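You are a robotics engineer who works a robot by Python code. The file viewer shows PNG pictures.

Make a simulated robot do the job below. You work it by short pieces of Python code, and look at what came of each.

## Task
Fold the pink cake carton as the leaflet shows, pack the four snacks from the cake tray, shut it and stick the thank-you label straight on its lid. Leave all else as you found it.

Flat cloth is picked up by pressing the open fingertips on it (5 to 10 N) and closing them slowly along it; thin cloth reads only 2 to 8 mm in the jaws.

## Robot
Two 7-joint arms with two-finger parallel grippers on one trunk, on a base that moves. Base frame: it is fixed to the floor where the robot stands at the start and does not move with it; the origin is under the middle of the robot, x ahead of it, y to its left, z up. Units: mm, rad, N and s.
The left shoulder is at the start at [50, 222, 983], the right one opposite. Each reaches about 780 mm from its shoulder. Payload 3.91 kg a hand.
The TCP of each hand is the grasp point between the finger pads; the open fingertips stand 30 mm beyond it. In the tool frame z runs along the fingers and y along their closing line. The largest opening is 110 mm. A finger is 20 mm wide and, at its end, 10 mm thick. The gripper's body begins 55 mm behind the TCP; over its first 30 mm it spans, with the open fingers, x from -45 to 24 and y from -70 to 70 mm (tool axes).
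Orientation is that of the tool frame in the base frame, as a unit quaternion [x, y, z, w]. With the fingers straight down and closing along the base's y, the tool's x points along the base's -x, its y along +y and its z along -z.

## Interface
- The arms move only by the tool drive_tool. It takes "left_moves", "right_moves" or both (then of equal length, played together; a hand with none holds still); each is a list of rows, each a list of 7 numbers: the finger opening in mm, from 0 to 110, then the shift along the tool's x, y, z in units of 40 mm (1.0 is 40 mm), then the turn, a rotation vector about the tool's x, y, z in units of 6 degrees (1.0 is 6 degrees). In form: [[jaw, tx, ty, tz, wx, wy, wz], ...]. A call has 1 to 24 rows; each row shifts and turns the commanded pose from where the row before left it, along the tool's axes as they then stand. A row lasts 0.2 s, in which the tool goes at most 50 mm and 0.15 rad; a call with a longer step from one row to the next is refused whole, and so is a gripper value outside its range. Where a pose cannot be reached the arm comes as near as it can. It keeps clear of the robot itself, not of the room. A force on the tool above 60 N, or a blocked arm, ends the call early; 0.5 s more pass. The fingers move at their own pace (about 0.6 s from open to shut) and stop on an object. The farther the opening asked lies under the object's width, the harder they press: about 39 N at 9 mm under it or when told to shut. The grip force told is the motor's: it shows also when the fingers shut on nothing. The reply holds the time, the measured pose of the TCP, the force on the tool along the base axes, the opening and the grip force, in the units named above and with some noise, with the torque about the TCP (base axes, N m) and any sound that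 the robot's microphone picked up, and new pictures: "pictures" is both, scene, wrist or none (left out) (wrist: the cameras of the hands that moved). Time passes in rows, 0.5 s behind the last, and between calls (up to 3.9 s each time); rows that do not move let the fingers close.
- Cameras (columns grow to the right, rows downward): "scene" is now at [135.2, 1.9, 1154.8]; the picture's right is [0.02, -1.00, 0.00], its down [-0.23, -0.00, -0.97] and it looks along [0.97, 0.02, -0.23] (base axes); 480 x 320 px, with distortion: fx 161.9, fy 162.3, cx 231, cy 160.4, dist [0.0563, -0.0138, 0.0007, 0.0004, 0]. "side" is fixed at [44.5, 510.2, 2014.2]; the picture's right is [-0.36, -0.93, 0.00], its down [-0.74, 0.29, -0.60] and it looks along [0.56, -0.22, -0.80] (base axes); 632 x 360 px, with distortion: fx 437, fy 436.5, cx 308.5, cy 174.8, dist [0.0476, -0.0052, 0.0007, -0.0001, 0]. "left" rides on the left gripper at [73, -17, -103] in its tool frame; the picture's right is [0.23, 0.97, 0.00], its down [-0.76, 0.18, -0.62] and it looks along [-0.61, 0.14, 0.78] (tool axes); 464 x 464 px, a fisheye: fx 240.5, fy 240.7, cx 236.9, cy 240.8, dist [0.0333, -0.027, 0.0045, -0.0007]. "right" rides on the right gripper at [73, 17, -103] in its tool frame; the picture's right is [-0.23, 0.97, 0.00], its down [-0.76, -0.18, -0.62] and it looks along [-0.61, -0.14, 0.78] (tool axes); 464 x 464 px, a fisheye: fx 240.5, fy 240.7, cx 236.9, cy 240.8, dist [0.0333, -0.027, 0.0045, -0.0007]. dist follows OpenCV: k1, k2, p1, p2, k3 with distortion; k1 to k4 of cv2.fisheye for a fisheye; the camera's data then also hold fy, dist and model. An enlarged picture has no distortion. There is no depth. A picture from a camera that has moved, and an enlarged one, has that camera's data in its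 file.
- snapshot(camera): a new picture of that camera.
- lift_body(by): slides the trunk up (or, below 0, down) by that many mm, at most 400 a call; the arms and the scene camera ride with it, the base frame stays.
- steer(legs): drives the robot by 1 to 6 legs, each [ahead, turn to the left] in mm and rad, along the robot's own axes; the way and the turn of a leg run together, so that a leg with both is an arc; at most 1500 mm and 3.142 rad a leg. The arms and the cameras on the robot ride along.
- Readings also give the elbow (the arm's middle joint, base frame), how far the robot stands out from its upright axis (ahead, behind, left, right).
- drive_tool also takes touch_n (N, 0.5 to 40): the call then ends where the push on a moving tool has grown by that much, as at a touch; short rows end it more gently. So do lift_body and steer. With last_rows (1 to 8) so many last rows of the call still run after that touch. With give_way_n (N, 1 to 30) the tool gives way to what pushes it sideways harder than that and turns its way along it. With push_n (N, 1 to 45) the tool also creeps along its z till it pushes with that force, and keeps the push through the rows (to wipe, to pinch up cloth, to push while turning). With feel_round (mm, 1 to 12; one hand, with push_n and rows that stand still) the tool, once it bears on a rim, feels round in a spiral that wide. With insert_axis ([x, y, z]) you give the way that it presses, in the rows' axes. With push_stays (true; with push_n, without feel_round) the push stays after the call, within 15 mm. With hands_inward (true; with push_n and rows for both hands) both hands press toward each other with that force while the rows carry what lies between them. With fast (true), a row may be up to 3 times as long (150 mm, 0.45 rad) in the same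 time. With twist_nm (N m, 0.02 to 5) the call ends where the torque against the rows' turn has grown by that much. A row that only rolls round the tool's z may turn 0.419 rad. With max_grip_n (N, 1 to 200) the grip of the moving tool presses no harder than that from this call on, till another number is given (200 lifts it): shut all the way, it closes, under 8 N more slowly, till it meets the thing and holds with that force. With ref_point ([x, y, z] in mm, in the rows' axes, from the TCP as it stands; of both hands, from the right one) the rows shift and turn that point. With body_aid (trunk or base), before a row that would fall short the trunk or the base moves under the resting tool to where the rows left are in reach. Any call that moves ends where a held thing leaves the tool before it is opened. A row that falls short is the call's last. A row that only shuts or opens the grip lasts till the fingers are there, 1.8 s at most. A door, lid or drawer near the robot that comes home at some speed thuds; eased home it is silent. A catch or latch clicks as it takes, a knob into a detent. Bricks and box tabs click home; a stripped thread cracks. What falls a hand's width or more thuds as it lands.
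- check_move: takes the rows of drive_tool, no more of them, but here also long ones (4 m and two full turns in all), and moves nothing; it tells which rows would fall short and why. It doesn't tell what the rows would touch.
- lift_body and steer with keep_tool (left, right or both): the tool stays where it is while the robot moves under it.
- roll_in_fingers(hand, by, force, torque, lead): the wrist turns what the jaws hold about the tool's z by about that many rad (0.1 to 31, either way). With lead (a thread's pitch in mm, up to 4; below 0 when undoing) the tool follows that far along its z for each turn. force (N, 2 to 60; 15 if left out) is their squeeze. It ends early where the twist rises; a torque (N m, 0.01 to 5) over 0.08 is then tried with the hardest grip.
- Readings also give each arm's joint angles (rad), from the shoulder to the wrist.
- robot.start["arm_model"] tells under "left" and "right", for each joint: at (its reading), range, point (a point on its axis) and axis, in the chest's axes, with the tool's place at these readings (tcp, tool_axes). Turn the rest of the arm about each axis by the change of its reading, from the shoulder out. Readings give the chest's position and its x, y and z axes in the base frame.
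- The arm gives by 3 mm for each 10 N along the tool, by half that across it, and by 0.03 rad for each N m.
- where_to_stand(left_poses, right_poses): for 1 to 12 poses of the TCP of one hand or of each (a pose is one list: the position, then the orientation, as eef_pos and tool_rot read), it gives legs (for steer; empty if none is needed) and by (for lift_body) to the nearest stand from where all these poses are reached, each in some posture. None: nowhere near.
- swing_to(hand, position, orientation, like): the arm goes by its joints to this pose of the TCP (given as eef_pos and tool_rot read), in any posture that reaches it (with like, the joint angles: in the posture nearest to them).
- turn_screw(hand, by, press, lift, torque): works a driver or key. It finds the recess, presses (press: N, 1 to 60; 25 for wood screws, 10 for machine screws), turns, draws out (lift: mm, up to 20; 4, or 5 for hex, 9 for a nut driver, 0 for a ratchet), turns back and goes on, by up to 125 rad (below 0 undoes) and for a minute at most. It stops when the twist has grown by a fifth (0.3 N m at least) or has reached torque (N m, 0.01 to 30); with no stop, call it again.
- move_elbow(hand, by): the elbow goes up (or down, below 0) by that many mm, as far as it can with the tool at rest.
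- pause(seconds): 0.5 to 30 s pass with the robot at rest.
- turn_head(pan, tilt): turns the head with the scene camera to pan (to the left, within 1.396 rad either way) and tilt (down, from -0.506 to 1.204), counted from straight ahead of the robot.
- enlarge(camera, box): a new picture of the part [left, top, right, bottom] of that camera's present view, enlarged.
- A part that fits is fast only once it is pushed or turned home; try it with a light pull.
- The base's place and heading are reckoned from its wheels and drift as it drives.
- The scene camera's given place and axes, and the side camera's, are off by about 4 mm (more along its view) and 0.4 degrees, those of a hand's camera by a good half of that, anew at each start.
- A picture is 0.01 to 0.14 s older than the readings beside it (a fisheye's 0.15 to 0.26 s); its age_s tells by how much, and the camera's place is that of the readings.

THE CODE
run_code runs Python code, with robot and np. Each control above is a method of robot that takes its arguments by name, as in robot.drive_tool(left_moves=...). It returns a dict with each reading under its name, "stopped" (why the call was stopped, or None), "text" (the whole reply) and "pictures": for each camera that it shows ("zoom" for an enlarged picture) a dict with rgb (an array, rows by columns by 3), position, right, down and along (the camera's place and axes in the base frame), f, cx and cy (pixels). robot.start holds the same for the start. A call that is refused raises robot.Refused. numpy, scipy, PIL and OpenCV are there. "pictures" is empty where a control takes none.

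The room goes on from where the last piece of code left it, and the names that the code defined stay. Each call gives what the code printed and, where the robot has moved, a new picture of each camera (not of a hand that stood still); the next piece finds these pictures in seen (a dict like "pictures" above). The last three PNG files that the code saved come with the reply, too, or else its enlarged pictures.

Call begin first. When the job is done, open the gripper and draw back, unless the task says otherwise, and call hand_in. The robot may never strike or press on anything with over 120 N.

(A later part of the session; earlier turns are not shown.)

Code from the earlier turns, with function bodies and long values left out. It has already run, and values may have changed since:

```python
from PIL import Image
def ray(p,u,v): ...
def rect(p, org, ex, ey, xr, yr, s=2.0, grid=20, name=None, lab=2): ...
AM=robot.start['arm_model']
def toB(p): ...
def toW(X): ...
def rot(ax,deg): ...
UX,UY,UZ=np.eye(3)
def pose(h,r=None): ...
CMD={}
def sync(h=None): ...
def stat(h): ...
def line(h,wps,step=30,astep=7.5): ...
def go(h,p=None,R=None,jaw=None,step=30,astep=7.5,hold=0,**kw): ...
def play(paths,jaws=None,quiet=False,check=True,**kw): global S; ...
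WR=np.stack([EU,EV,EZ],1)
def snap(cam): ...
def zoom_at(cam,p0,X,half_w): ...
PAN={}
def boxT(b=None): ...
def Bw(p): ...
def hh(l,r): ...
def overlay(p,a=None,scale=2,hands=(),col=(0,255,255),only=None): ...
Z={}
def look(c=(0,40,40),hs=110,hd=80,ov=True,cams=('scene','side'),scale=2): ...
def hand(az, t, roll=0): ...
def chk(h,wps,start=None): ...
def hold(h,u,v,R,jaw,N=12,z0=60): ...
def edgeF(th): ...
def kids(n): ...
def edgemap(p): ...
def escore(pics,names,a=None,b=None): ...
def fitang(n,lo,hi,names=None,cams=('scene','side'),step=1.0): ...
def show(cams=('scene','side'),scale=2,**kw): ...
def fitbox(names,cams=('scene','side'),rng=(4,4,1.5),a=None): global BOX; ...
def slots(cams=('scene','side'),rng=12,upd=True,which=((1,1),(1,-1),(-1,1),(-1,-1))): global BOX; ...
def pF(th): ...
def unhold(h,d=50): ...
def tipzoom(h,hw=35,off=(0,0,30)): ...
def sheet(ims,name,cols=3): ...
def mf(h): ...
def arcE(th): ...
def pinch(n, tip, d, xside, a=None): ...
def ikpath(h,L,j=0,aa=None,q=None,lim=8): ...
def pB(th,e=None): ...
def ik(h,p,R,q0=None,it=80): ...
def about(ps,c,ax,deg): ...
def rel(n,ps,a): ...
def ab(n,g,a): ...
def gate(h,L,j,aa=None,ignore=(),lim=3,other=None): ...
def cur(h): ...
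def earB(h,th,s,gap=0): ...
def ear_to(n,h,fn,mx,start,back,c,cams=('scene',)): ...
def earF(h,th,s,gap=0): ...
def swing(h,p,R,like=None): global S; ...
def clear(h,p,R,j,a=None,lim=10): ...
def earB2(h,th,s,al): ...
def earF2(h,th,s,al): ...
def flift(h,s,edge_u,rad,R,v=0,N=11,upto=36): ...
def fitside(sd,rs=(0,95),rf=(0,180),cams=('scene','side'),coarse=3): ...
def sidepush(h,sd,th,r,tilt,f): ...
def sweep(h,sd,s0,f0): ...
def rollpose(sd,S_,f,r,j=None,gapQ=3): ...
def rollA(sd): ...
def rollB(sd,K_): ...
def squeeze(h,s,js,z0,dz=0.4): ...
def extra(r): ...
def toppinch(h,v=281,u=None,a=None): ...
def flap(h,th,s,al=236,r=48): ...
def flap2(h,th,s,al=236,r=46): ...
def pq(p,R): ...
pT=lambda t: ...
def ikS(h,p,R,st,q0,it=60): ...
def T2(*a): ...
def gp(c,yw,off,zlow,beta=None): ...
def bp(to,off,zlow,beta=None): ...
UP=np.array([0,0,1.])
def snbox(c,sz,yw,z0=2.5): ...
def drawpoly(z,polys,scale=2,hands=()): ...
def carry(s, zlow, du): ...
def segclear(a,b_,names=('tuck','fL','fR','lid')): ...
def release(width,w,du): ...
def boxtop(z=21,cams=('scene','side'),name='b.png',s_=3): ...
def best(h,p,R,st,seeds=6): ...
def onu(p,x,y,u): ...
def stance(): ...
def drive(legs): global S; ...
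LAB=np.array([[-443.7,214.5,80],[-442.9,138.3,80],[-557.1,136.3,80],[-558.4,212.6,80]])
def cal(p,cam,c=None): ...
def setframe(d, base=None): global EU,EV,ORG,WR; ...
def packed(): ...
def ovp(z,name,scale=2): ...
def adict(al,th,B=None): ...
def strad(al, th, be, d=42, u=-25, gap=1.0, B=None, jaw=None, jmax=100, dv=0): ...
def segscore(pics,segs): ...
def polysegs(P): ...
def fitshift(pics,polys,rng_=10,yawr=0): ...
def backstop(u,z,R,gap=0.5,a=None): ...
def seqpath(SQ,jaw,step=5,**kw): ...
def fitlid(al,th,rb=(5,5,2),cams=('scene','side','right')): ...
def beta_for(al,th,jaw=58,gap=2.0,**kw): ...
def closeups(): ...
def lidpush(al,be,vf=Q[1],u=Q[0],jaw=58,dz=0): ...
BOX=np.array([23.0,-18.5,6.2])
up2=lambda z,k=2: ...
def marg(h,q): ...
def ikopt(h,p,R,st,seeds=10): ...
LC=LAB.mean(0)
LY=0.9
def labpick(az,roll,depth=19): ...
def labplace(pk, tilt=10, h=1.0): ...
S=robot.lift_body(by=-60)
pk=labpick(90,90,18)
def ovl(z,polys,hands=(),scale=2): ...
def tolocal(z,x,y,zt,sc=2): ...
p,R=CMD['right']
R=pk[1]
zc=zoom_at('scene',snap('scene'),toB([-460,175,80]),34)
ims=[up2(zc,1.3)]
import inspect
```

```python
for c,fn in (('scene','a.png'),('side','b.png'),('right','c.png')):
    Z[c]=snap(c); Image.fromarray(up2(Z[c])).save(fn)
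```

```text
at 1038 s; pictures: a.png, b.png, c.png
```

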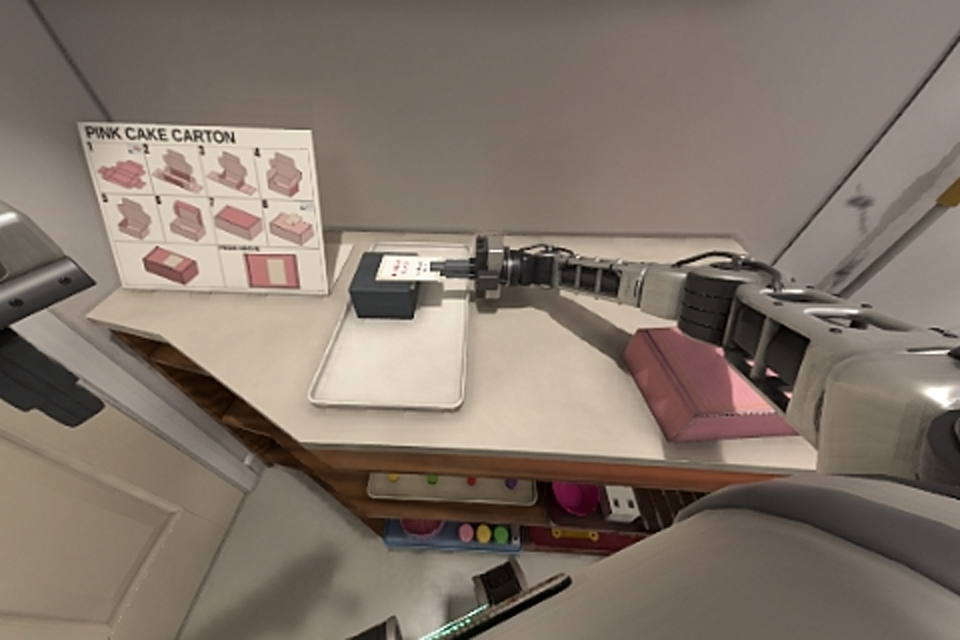

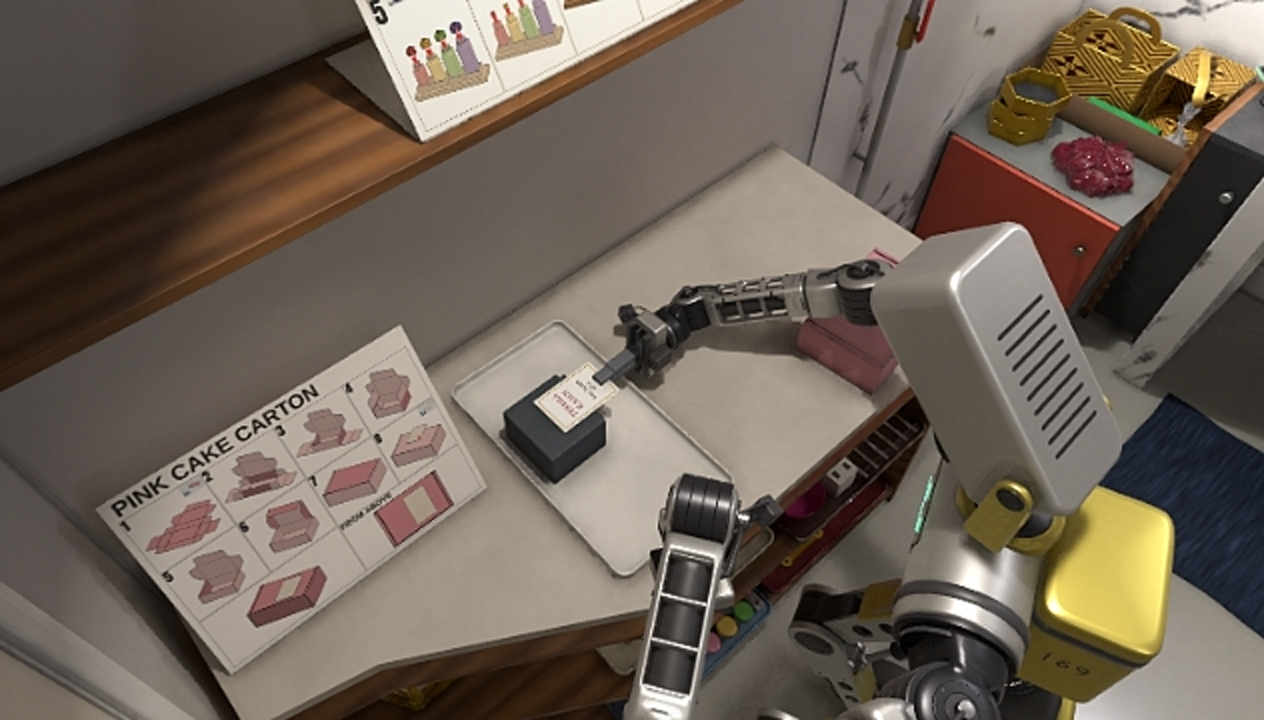

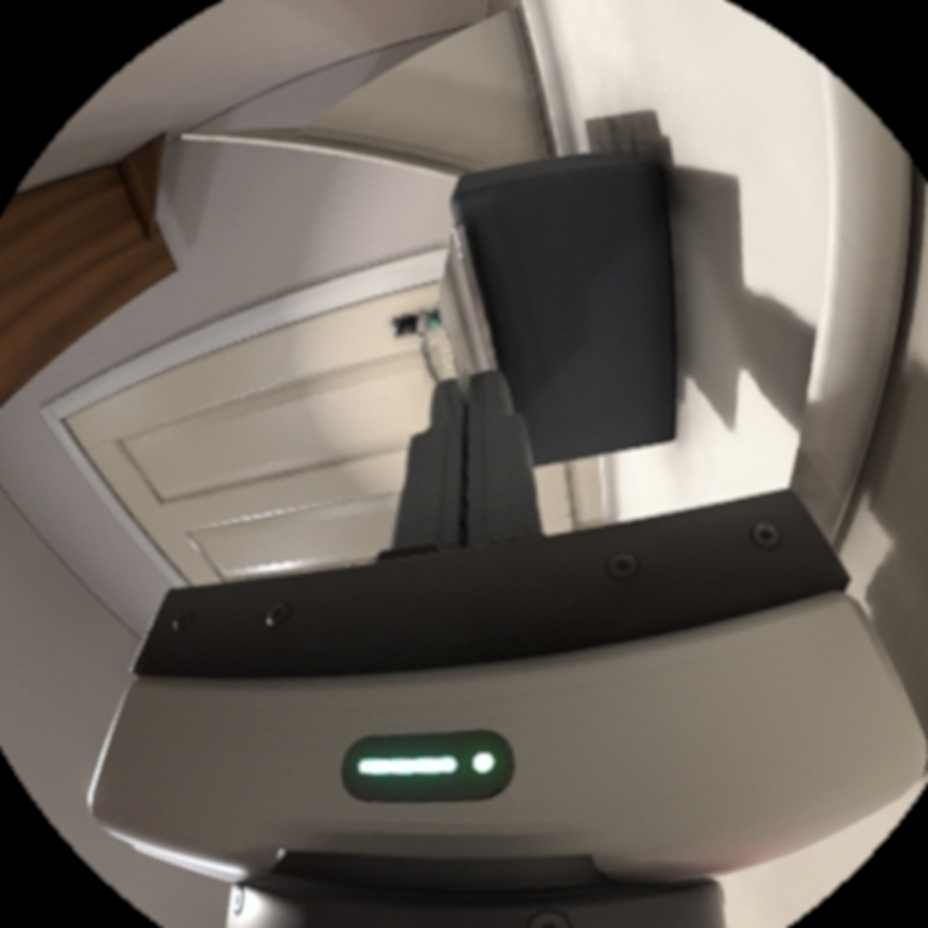

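```python
p,R=CMD['right']
go('right',p+[10,0,15],R,step=5,max_grip_n=15)
go('right',p+[50,-20,70],R,step=12)
pic=snap('scene')
z1=cal(robot.enlarge(camera='scene',box=[100,90,175,150])['pictures']['zoom'],'scene')
z2=cal(robot.enlarge(camera='scene',box=[55,90,130,150])['pictures']['zoom'],'scene')
Image.fromarray(up2(z1)).save('a.png'); Image.fromarray(up2(z2)).save('b.png')
p,R=pose('right')
Z['scene']=zoom_at('scene',pic,toB(p+R[:,2]*70),45)
Image.fromarray(up2(Z['scene'])).save('c.png')
```

```text
R p=[-402.   175.3  100.4] z=[-1.   -0.02 -0.  ] x=[-0.02  1.   -0.  ] F=[0.9 0.6 0.6] T=[ 0.04  0.   -0.02] open=0.0 g=5.2 q=[ 1.04  0.73 -1.42  0.99  0.05  0.99 -0.47]
R p=[-360.6  154.6  155.2] z=[-1.   -0.02 -0.  ] x=[-0.02  1.   -0.  ] F=[0.  0.6 0.8] T=[-0.03  0.   -0.04] open=0.0 g=4.6 q=[ 1.11  0.97 -1.45  1.3   0.07  0.91 -0.41]
at 1040 s; pictures: scene, right, side, a.png, b.png, c.png
```

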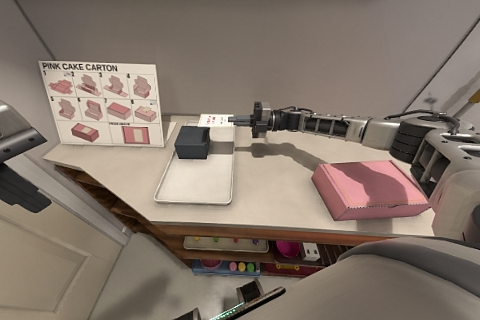

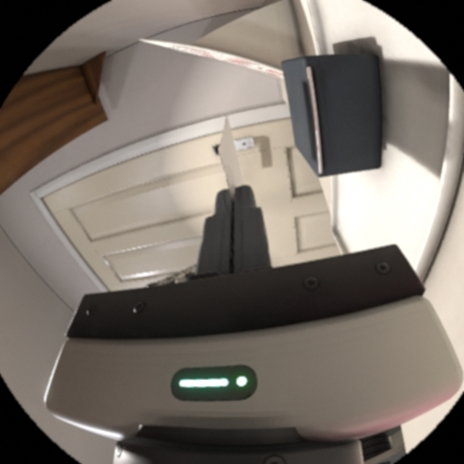

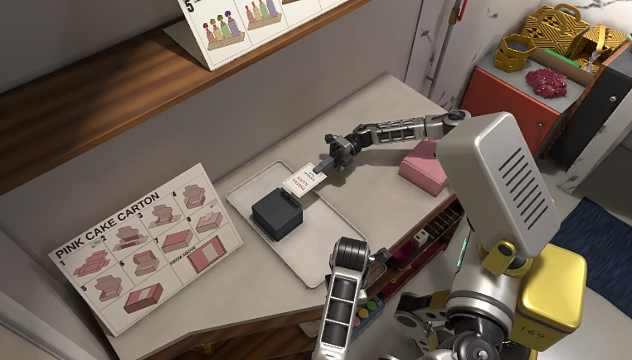

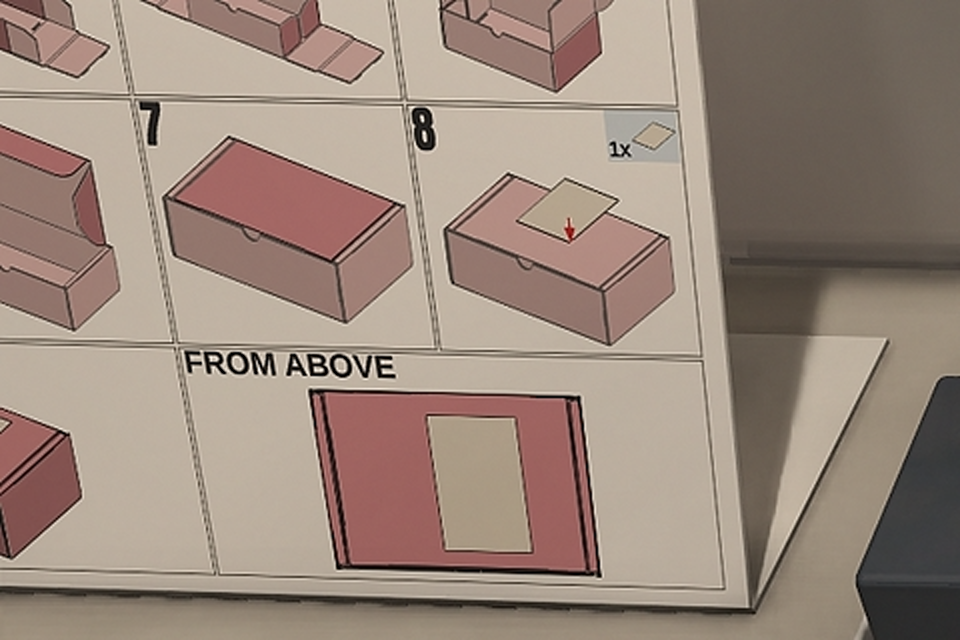

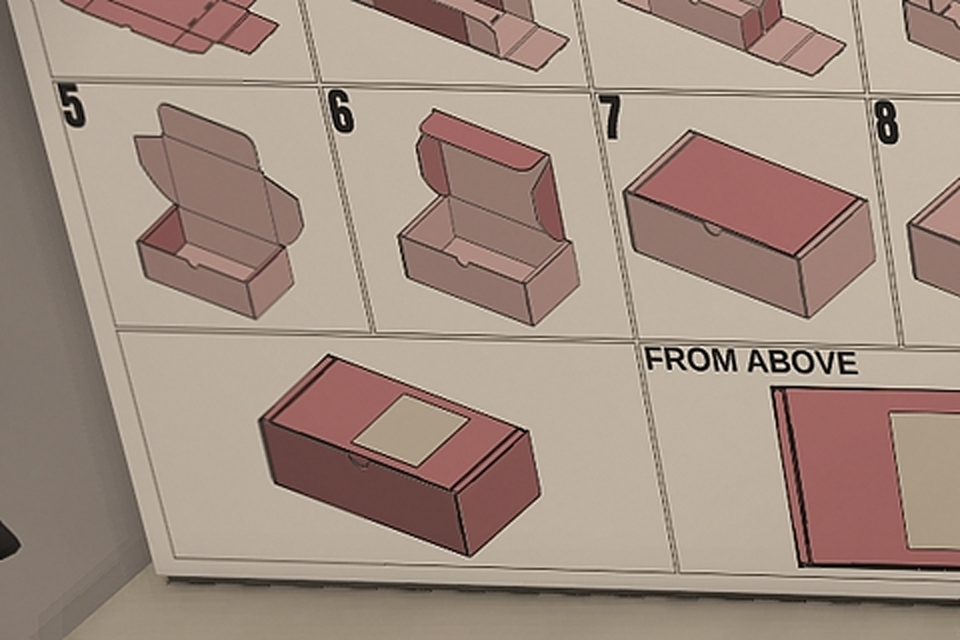

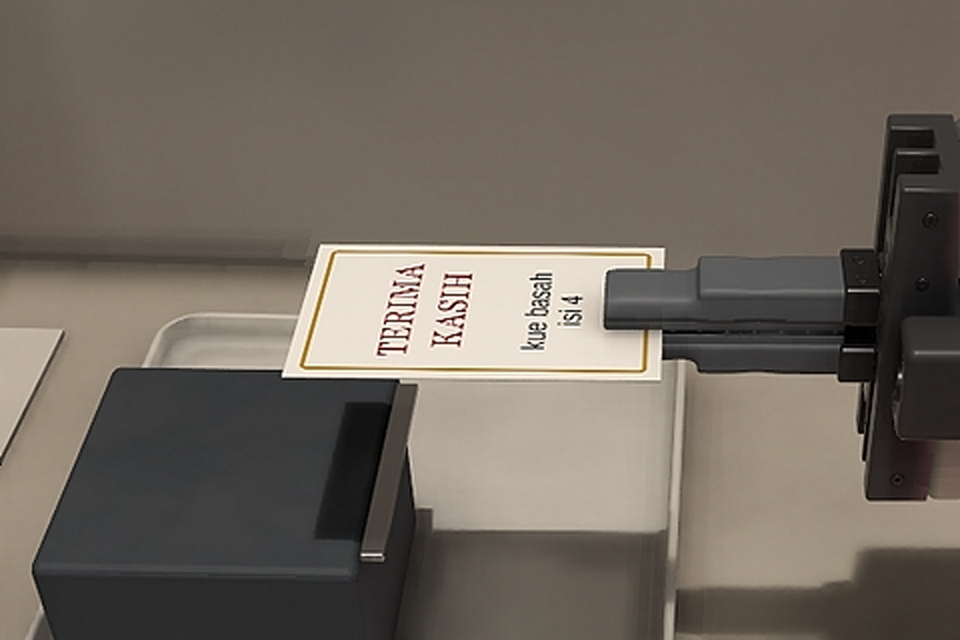

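```python
p,R=pose('right')
Z['side']=zoom_at('side',snap('side'),toB(p+R[:,2]*70),53)
Image.fromarray(up2(Z['side'])).save('a.png')
def intool(z,pts,p,R,y=0):
    out=[]
    for u,v in pts:
        o,d=ray(z,(u+0.5)/2-0.5,(v+0.5)/2-0.5); o=R.T@(toW(o)-p); d=R.T@(WR.T@d)
        out.append(o+d*(y-o[1])/d[1])
    return np.array(out)
Q=intool(Z['scene'],[(320,244),(665,248),(660,379),(282,378)],p,R); print(Q.round(1))
print([np.linalg.norm(Q[i]-Q[i-1]).round(1) for i in range(4)])
ims=[rect(Z[c],toB(p),WR@R[:,0],WR@R[:,2],(-60,60),(-20,140),s=4,grid=10) for c in ('scene','side')]
sheet(ims,'b.png',2)
```

```text
[[ 42.1   0.  127.2]
 [ 40.8   0.   12.4]
 [-35.    0.   13.3]
 [-35.9   0.  127.3]]
[np.float64(78.0), np.float64(114.9), np.float64(75.8), np.float64(114.0)]
at 1040 s; pictures: a.png, b.png
```

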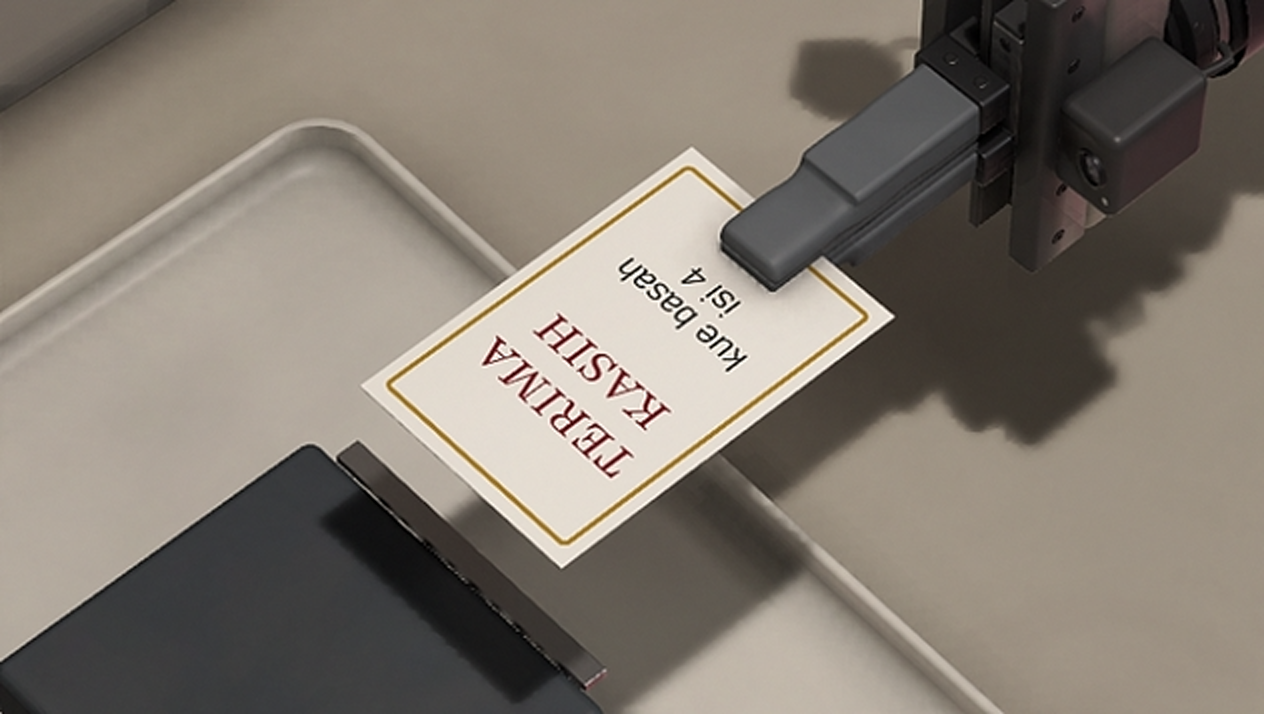

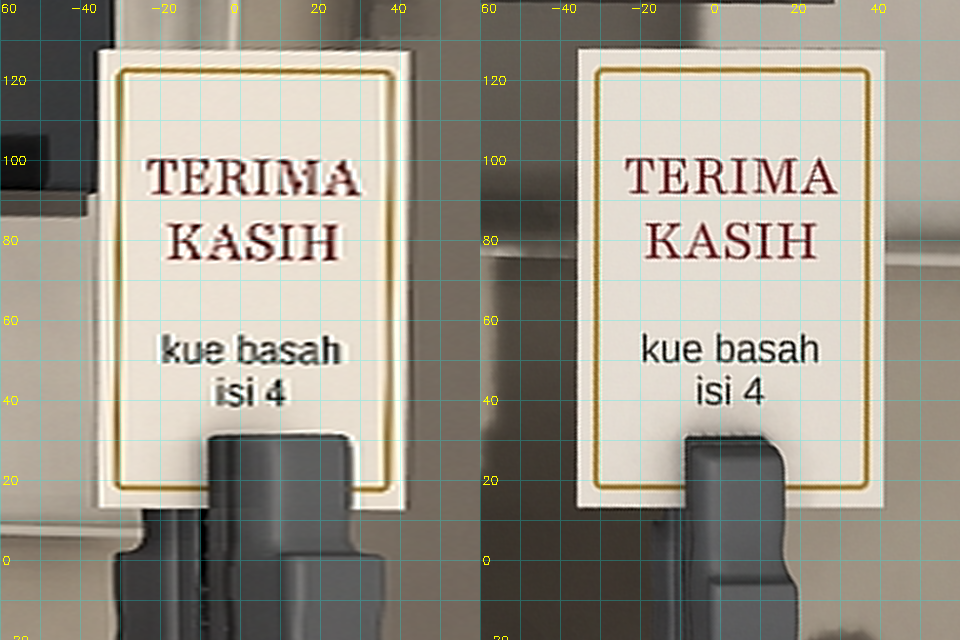

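```python
LT=np.array([1.8,0,70.3])  # label centre in the right tool frame
p,R=CMD['right']
go('right',p+[20,-30,65],R,step=15)
print('start in W',toW([0,0,0]),'elbow',toW(S['right_elbow']) if 'right_elbow' in S else [k for k in S])
def lplace(tilt=8,h=1.0,du=0,dv=0,dyaw=0):
    Rt=boxT()[0]@rot(UZ,dyaw)@rot(np.array([1.,0,0]),-tilt)@np.array([[1,0,0],[0,0,1],[0,-1,0.]])
    head=Bw([19.7+du,59+dv,75+h]); return head-Rt@(LT+[0,0,57.3]),Rt
print(lplace(10), labplace(pk))
```

```text
R p=[-342.1  125.6  220.6] z=[-1.   -0.02 -0.  ] x=[-0.02  1.   -0.  ] F=[-0.9 -0.1 -0.2] T=[-0.05  0.02  0.01] open=0.0 g=4.8 q=[ 1.19  1.16 -1.43  1.57  0.04  0.81 -0.28]
start in W [-487.53 -680.14 -800.2 ] elbow [ 38.67 -82.03 280.5 ]
(array([ 50.1 , -82.67,  98.16]), array([[ 0.99,  0.02, -0.11],
       [ 0.11, -0.17,  0.98],
       [ 0.  , -0.98, -0.17]])) (array([ 51.78, -81.49,  98.28]), array([[ 0.99,  0.02, -0.11],
       [ 0.11, -0.17,  0.98],
       [ 0.  , -0.98, -0.17]]))
at 1042 s; pictures: scene, right, side
```

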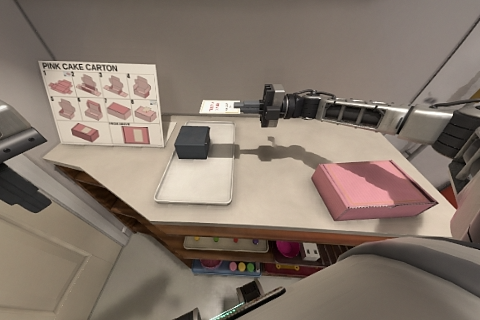

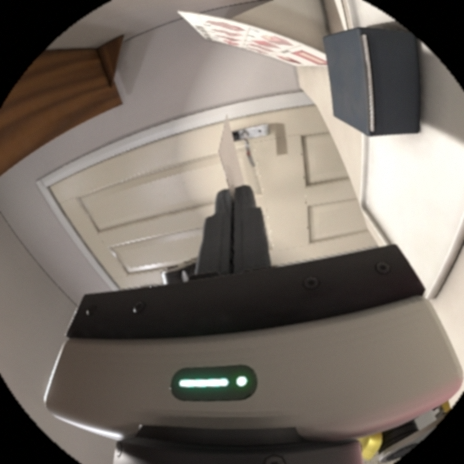

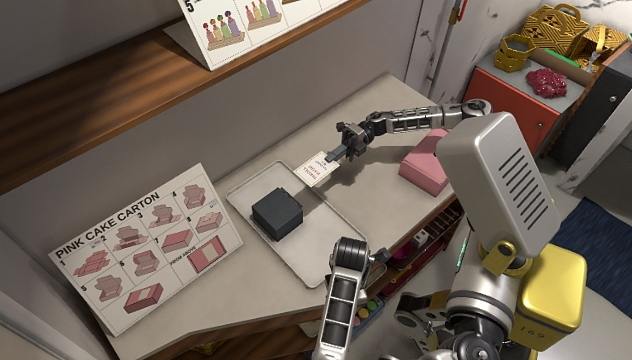

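```python
qR=np.array(S['right_joint angles']); qL=np.array(S['left_joint angles'])
pR,RR=lplace(8)
res=[]
for cz in (330,400):
  for u in (-260,-200,-140,-80):
    for v in (-460,-510,-560):
      for psi in (-35,-25,-15,-5):
        st=(u,v,psi,cz)
        q,e,el,wr=ikS('right',pR,RR,st,[0.5,0.6,-1.0,1.9,0,0.3,0])
        if e>0.01: continue
        q2,e2,el2,_=ikS('right',pR-RR[:,2]*50,RR,st,q)
        if e2>0.01: continue
        for t in (80,70,60):
            RL=hand(-45,t,0); pl=Bw([19.7,50,75])-RL[:,2]*32
            ql,e3,ell,wl=ikS('left',pl,RL,st,qL*[1,1,1,0.6,1,0.7,1])
            if e3<0.01:
                res.append((min(marg('right',q),marg('right',q2)),marg('left',ql),st,t,q.round(2),el.round(0),ql.round(2))); break
res.sort(key=lambda r:-min(r[0],r[1]+0.1))
for r in res[:16]: print(r)
print(AM['right']['range'])
```

```text
(0.71, 0.76, (-200, -510, -35, 400), 80, array([ 0.42,  0.36, -1.02,  1.61, -0.54, -0.25, -0.47]), array([ 156., -545.,  145.]), array([ 1.45,  0.36, -1.73,  1.14, -1.7 ,  1.2 ,  0.65]))
(0.69, 0.64, (-200, -560, -35, 330), 80, array([ 0.78,  0.36, -1.25,  1.61, -0.37, -0.42, -0.33]), array([ 200., -529.,  132.]), array([ 1.56,  0.33, -1.7 ,  0.94, -1.58,  1.3 ,  0.45]))
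(0.65, 0.82, (-140, -510, -35, 400), 80, array([ 0.36,  0.25, -1.05,  1.64, -0.61, -0.35, -0.51]), array([ 181., -538.,  129.]), array([ 1.45,  0.57, -1.74,  1.4 , -1.75,  1.19,  0.7 ]))
(0.67, 0.55, (-140, -560, -25, 400), 80, array([ 0.34,  0.26, -0.91,  1.59, -0.65, -0.36, -0.48]), array([ 185., -535.,  130.]), array([ 1.43,  0.19, -1.72,  0.85, -1.61,  1.18,  0.33]))
(0.64, 0.71, (-140, -560, -35, 330), 80, array([ 0.72,  0.24, -1.26,  1.63, -0.41, -0.54, -0.39]), array([ 227., -514.,  113.]), array([ 1.57,  0.55, -1.71,  1.22, -1.61,  1.29,  0.51]))
(0.64, 0.55, (-200, -560, -35, 400), 80, array([ 0.53,  0.24, -1.03,  1.41, -0.54, -0.2 , -0.44]), array([ 145., -548.,  152.]), array([ 1.43,  0.29, -1.71,  0.85, -1.62,  1.19,  0.42]))
(0.63, 0.56, (-260, -460, -35, 400), 80, array([ 0.34,  0.57, -0.92,  1.73, -0.48, -0.13, -0.47]), array([ 127., -551.,  160.]), array([ 1.44,  0.16, -1.73,  1.03, -1.71,  1.22,  0.74]))
(0.74, 0.5, (-200, -560, -25, 400), 70, array([ 0.38,  0.39, -0.87,  1.57, -0.56, -0.26, -0.45]), array([ 161., -544.,  144.]), array([ 1.4 ,  0.1 , -1.7 ,  0.81, -1.74,  1.03,  0.43]))
(0.59, 0.82, (-80, -510, -25, 400), 80, array([ 0.16,  0.21, -0.93,  1.74, -0.78, -0.46, -0.53]), array([ 209., -524.,  111.]), array([ 1.45,  0.49, -1.75,  1.39, -1.73,  1.18,  0.6 ]))
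(0.63, 0.49, (-80, -560, -15, 400), 80, array([ 0.18,  0.23, -0.8 ,  1.7 , -0.8 , -0.49, -0.47]), array([ 217., -519.,  114.]), array([ 1.43,  0.09, -1.72,  0.79, -1.6 ,  1.18,  0.2 ]))
(0.58, 0.54, (-260, -510, -35, 330), 80, array([ 0.73,  0.6 , -1.2 ,  1.75, -0.35, -0.33, -0.3 ]), array([ 176., -539.,  144.]), array([ 1.56,  0.14, -1.7 ,  0.85, -1.59,  1.31,  0.55]))
(0.72, 0.48, (-260, -560, -35, 400), 70, array([ 0.59,  0.32, -1.01,  1.34, -0.48, -0.08, -0.42]), array([ 112., -552.,  167.]), array([ 1.4 ,  0.18, -1.69,  0.78, -1.75,  1.03,  0.51]))
(0.57, 0.68, (-140, -510, -25, 400), 80, array([ 0.2 ,  0.35, -0.87,  1.77, -0.67, -0.39, -0.51]), array([ 191., -533.,  123.]), array([ 1.45,  0.28, -1.74,  1.15, -1.69,  1.19,  0.57]))
(0.78, 0.46, (-260, -510, -35, 400), 80, array([ 0.48,  0.46, -0.99,  1.55, -0.48, -0.12, -0.44]), array([ 124., -551.,  161.]), array([ 1.43,  0.1 , -1.71,  0.76, -1.65,  1.21,  0.52]))
(0.56, 0.79, (-200, -460, -35, 400), 80, array([ 0.28,  0.47, -0.97,  1.79, -0.55, -0.26, -0.51]), array([ 159., -545.,  141.]), array([ 1.45,  0.39, -1.74,  1.35, -1.77,  1.22,  0.85]))
(0.55, 0.72, (-80, -560, -25, 330), 80, array([ 0.55,  0.25, -1.15,  1.76, -0.52, -0.72, -0.45]), array([ 260., -486.,   85.]), array([ 1.57,  0.45, -1.71,  1.19, -1.59,  1.29,  0.4 ]))
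[[-1.15192, 2.96706], [-0.40143, 2.56563], [-2.56563, 2.56563], [0.03491, 2.51327], [-2.86234, 2.86234], [-2.00713, 2.00713], [-3.00197, 3.00197]]
at 1042 s; pictures: none, as the robot has not moved
```

```python
drive([(-267,0)])
stat('right'); stat('left')
def restance(p,R,st_from,st_to):
    M=rot(UZ,st_to[2]-st_from[2]); return M@(p-[st_from[0],st_from[1],0])+[st_to[0],st_to[1],0], M@R
TS=(-160,-530,-32)
pp,RP=restance(pR+[0,-20,130],RR,TS,stance()); print(pp,RP[:,2])
print(chk('right',[(pp,RP)]))
```

```text
stance [-253.5 -675.9   21.8] None
R p=[-241.5 -121.6  219.6] z=[-1.   -0.01 -0.  ] x=[-0.01  1.   -0.  ] F=[-0.9 -0.9 -0.1] T=[ 0.02 -0.02  0.01] open=0.0 g=4.5 q=[ 1.19  1.16 -1.43  1.57  0.04  0.81 -0.28]
L p=[-534.1 -452.8  271.2] z=[ 0. -0. -1.] x=[ 0.88 -0.47  0.  ] F=[-0.6  0.   0.1] T=[-0.03 -0.01  0.04] open=0.0 g=29.8 q=[ 1.78  0.92 -1.29  2.22 -1.19  1.84 -1.07]
[-473.76 -254.34  223.76] [-0.86  0.49 -0.14]
every row is in reach
at 1045 s; pictures: scene, right, left, side
```

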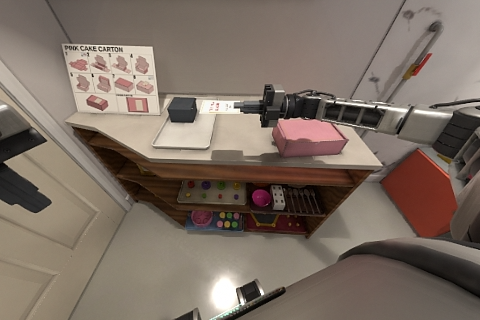

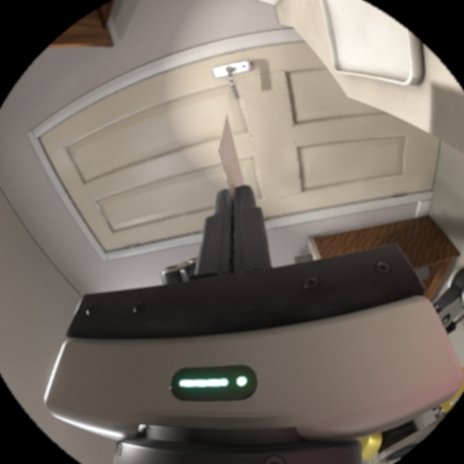

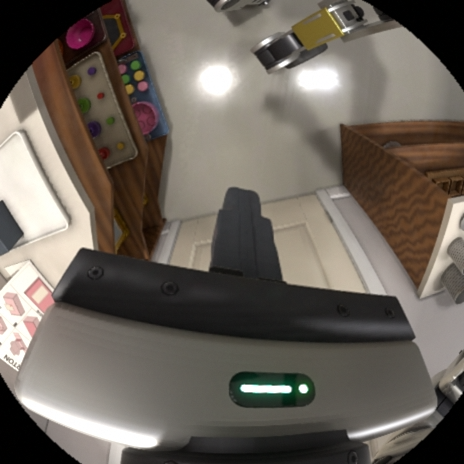

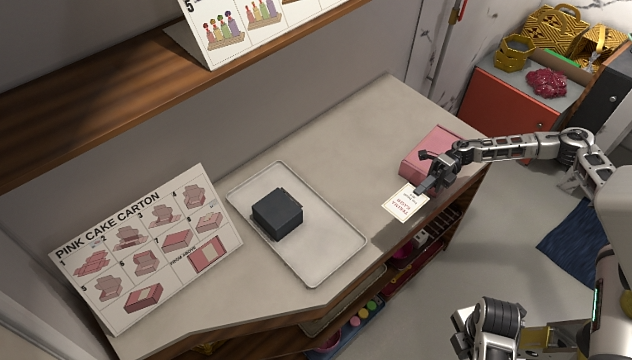

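```python
L=line('right',[(pp,RP)],22,3)
print(min(hh(cur('left'),(p_,R_,0)) for p_,R_ in L))
play({'right':L}); print('elbow',toW(S['right_elbow']))
st=stance(); d=np.array(TS[:2])-st[:2]; psi=np.degrees(np.arctan2(-d[0],d[1])); print(psi,np.linalg.norm(d))
drive([(0,psi-st[2])])
st=stance(); d=np.array(TS[:2])-st[:2]
drive([(np.linalg.norm(d),0)])
stat('right'); stat('left'); print('elbow',toW(S['right_elbow']))
```

```text
(112.4, 'bar', 'body')
R p=[-472.8 -254.8  225.7] z=[-0.86  0.48 -0.14] x=[0.49 0.87 0.  ] F=[-0.5  0.5  0.7] T=[-0.03  0.02 -0.03] open=0.0 g=4.9 q=[ 1.08  0.51 -1.35  2.1  -0.05 -0.88 -0.36]
elbow [ -31.36 -279.31  210.1 ]
-32.53599560120557 173.58516511443008
stance [-253.5 -679.5  -31.9] None
stance [-159.2 -526.7  -32.2] None
R p=[  51.6 -101.9  225.7] z=[-0.11  0.98 -0.14] x=[0.99 0.11 0.  ] F=[-0.3  0.1 -0.3] T=[ 0.01 -0.    0.  ] open=0.0 g=4.3 q=[ 1.08  0.51 -1.35  2.1  -0.05 -0.89 -0.36]
L p=[-144.1 -169.7  270.5] z=[-0. -0. -1.] x=[ 0.14 -0.99  0.  ] F=[-0.1  1.  -0.3] T=[-0.02  0.01 -0.02] open=0.0 g=30.1 q=[ 1.78  0.92 -1.29  2.22 -1.19  1.84 -1.07]
elbow [ 291.49 -473.26  207.9 ]
at 1052 s; pictures: scene, right, left, side
```

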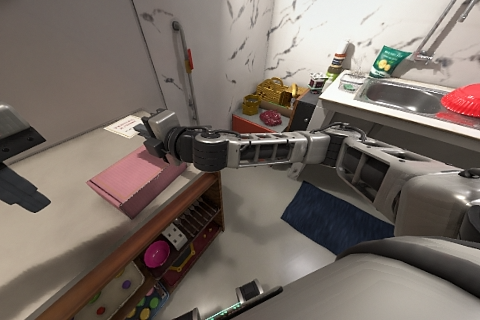

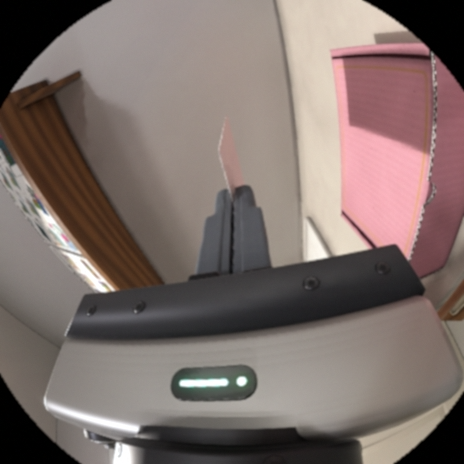

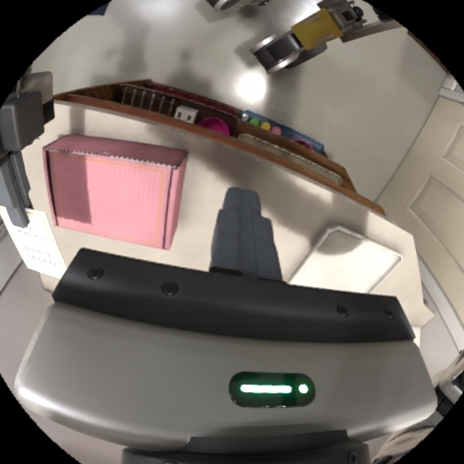

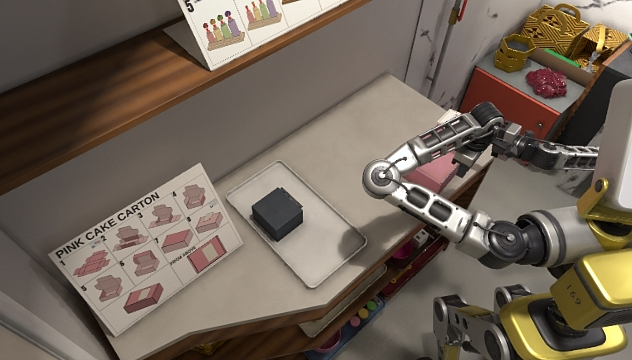

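```python
print('side cam',toW(snap('side')['position']))
Lp=np.array([-380,-120,190.]); RLp=hand(-20,55,0)
print(chk('left',[(Lp,RLp)]))
st=(*stance(),331)
print(ikS('left',Lp,RLp,st,S['left_joint angles']))
print(CMD['left'][1], hand(-20,90,0),hand(-20,90,180))
```

```text
side cam [-947.66 -446.31 1214.08]
left hand would fall short: row 2, 3 (row 2: joint 4 at its end (1 is at the shoulder); short by 66.0 mm and 0.698 rad; the last pose is in reach with the trunk moved by -150.0 mm; with body_aid the robot looks for a place from which the rows are in reach)
(array([ 1.6 ,  2.34, -1.47,  2.43, -1.5 ,  1.14,  0.26]), np.float64(0.24473776936260871), array([-615.65, -408.7 ,  326.64]), array([-457.1 , -169.38,  357.33]))
[[ 0.14 -0.99 -0.  ]
 [-0.99 -0.14 -0.  ]
 [ 0.    0.   -1.  ]] [[ 0.34  0.94  0.  ]
 [ 0.94 -0.34  0.  ]
 [ 0.    0.   -1.  ]] [[-0.34 -0.94  0.  ]
 [-0.94  0.34  0.  ]
 [-0.   -0.   -1.  ]]
at 1052 s; pictures: scene, side
```

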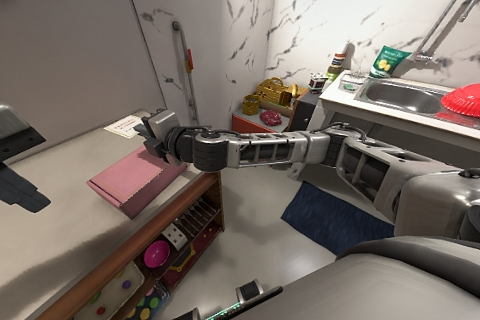

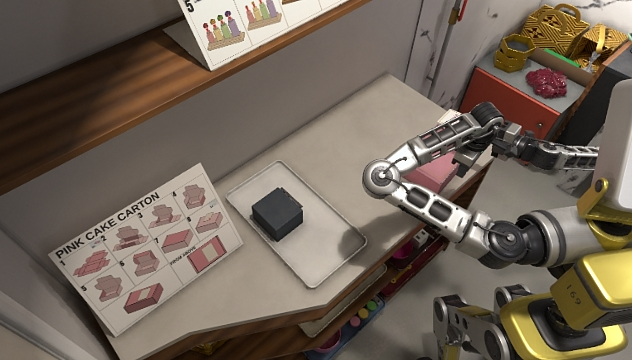

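```python
Lp=np.array([-220,40,190.]); RLp=hand(-35,50,180)
print(chk('left',[(Lp,RLp)]))
L=line('left',[(Lp,RLp)],30,6)
gate('left',L,0,other=cur('right'))
play({'left':L})
S=robot.lift_body(by=50); sync()
S=robot.turn_head(pan=0.2,tilt=0.75); sync()
stat('right'); stat('left'); print(toW(S['chest_pos']) if 'chest_pos' in S else list(S))
look(Bw([0,0,50]),60,70)
```

```text
every row is in reach
clear {'hand': (116.2, 'bar', 'body', 0)}
L p=[-221.1   41.7  189.9] z=[ 0.37  0.53 -0.76] x=[-0.44 -0.62 -0.65] F=[-0.4  0.5 -0.1] T=[ 0.03 -0.03  0.  ] open=0.0 g=30.4 q=[ 1.47  1.52 -1.46  2.16 -2.    1.02 -2.43]
R p=[  51.6 -101.2  275.5] z=[-0.11  0.98 -0.14] x=[0.99 0.11 0.  ] F=[-0.9  0.9  0.3] T=[-0.03  0.06  0.01] open=0.0 g=4.7 q=[ 1.09  0.51 -1.35  2.1  -0.04 -0.89 -0.36]
L p=[-221.2   42.7  239.4] z=[ 0.37  0.53 -0.76] x=[-0.44 -0.63 -0.65] F=[ 0.4  0.5 -0.4] T=[0.01 0.02 0.01] open=0.0 g=30.4 q=[ 1.51  1.52 -1.47  2.16 -1.99  1.03 -2.44]
['stopped', 'text', 'time', 'left_eef_pos', 'left_tool_rot', 'left_force', 'left_ft_torque', 'left_opening', 'left_grip_force', 'left_joint angles', 'left_elbow', 'right_eef_pos', 'right_tool_rot', 'right_force', 'right_ft_torque', 'right_opening', 'right_grip_force', 'right_joint angles', 'right_elbow', 'trunk travel left (down, up)', 'robot x, y, heading', 'stands out', 'chest position', 'chest axes', 'head pan, tilt', 'pictures']
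at 1057 s; pictures: scene, right, left, side, a.png, b.png
```

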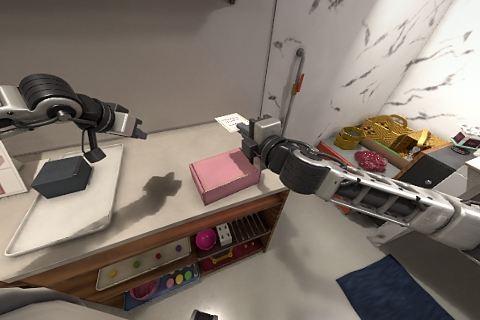

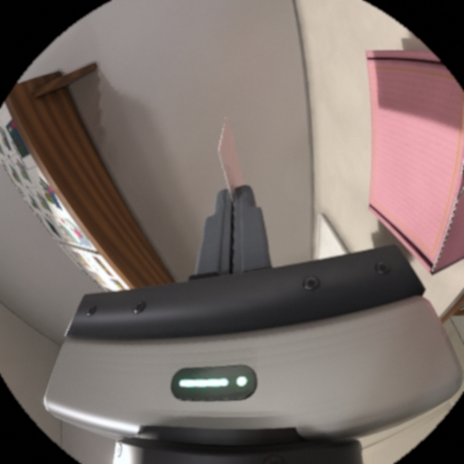

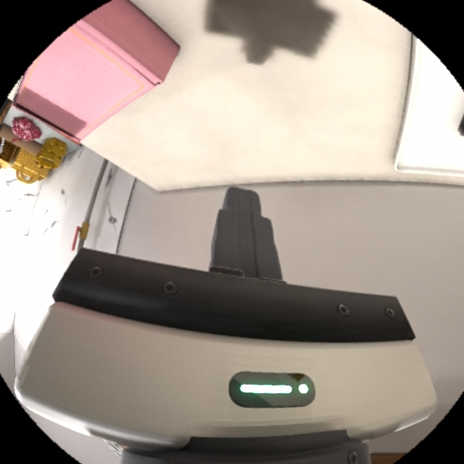

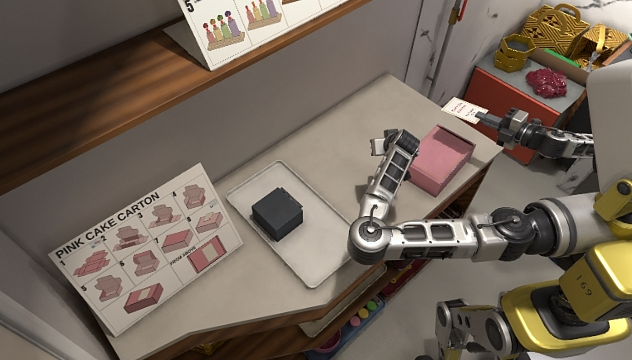

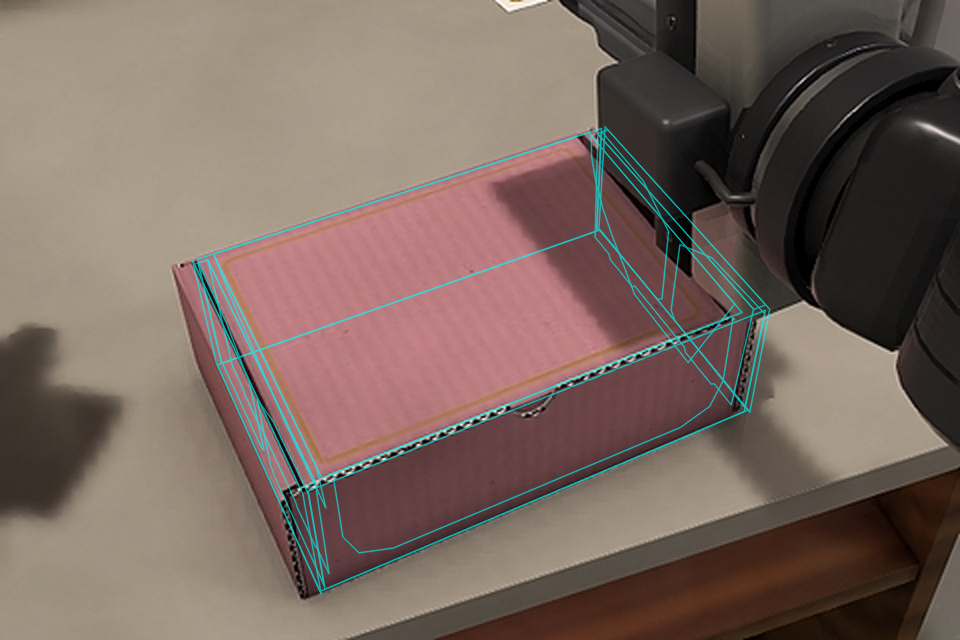

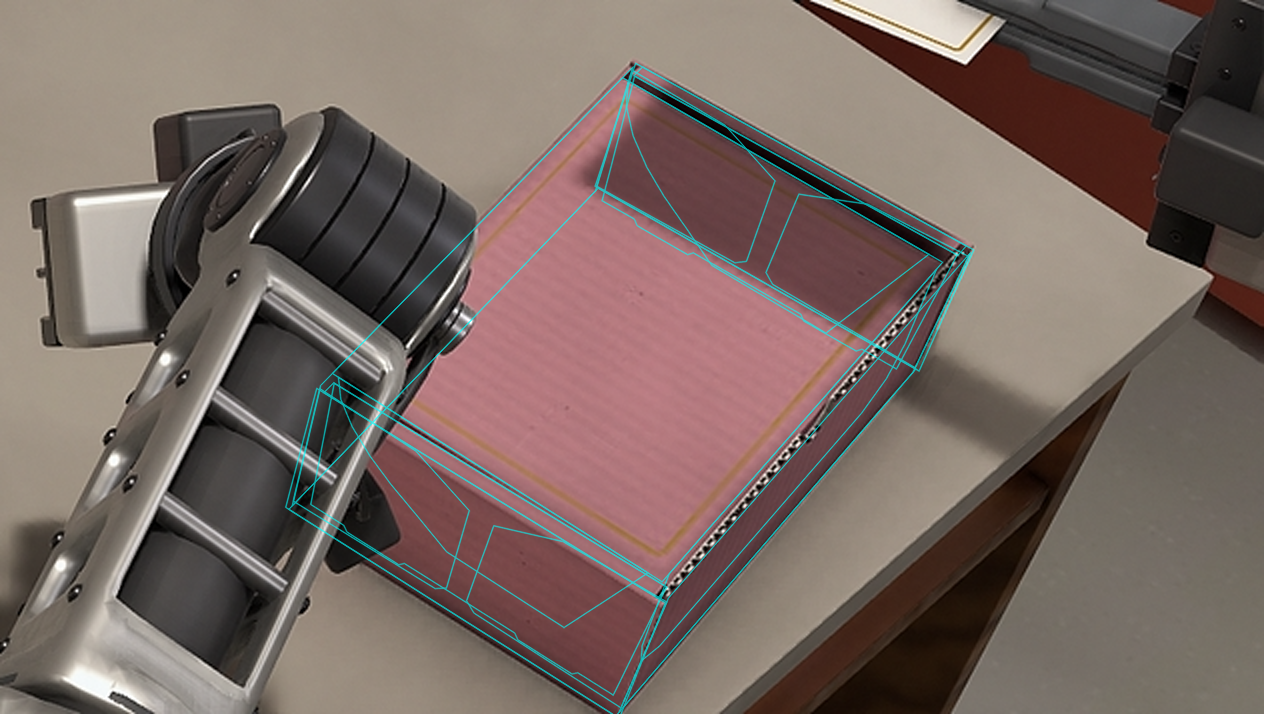

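```python
Lp=np.array([-230,70,170.]); go('left',Lp,hand(-25,40,180))
look(Bw([0,0,50]),60,70,ov=False)
B0=BOX.copy()
names=[n for n in PAN]; print(names)
fitbox(names,cams=('side',),rng=(3,3,1)); Bs=BOX.copy()
BOX=B0+[-8,0,0]; fitbox(names,cams=('scene',),rng=(5,5,1.5)); Bc=BOX.copy()
Image.fromarray(overlay(Z['scene'],scale=2)).save('a.png')
BOX=Bs.copy(); Image.fromarray(overlay(Z['side'],scale=2)).save('b.png')
```

```text
L p=[-228.8   69.4  171.6] z=[ 0.33  0.69 -0.64] x=[-0.27 -0.58 -0.77] F=[-0.4 -0.6 -0.7] T=[-0.02  0.01  0.01] open=0.0 g=30.3 q=[ 1.3   1.49 -1.6   2.13 -2.58  0.82 -1.94]
['floor', 'F', 'B', 'lid', 'tuck', 'eFR', 'eBR', 'SR', 'TR', 'IR', 'fR', 'eFL', 'eBL', 'SL', 'TL', 'IL', 'fL']
BOX [ 24.96 -19.35   6.92] 0.472
BOX [ 16.06 -19.29   6.58] 0.475
at 1059 s; pictures: scene, left, side, a.png, b.png
```

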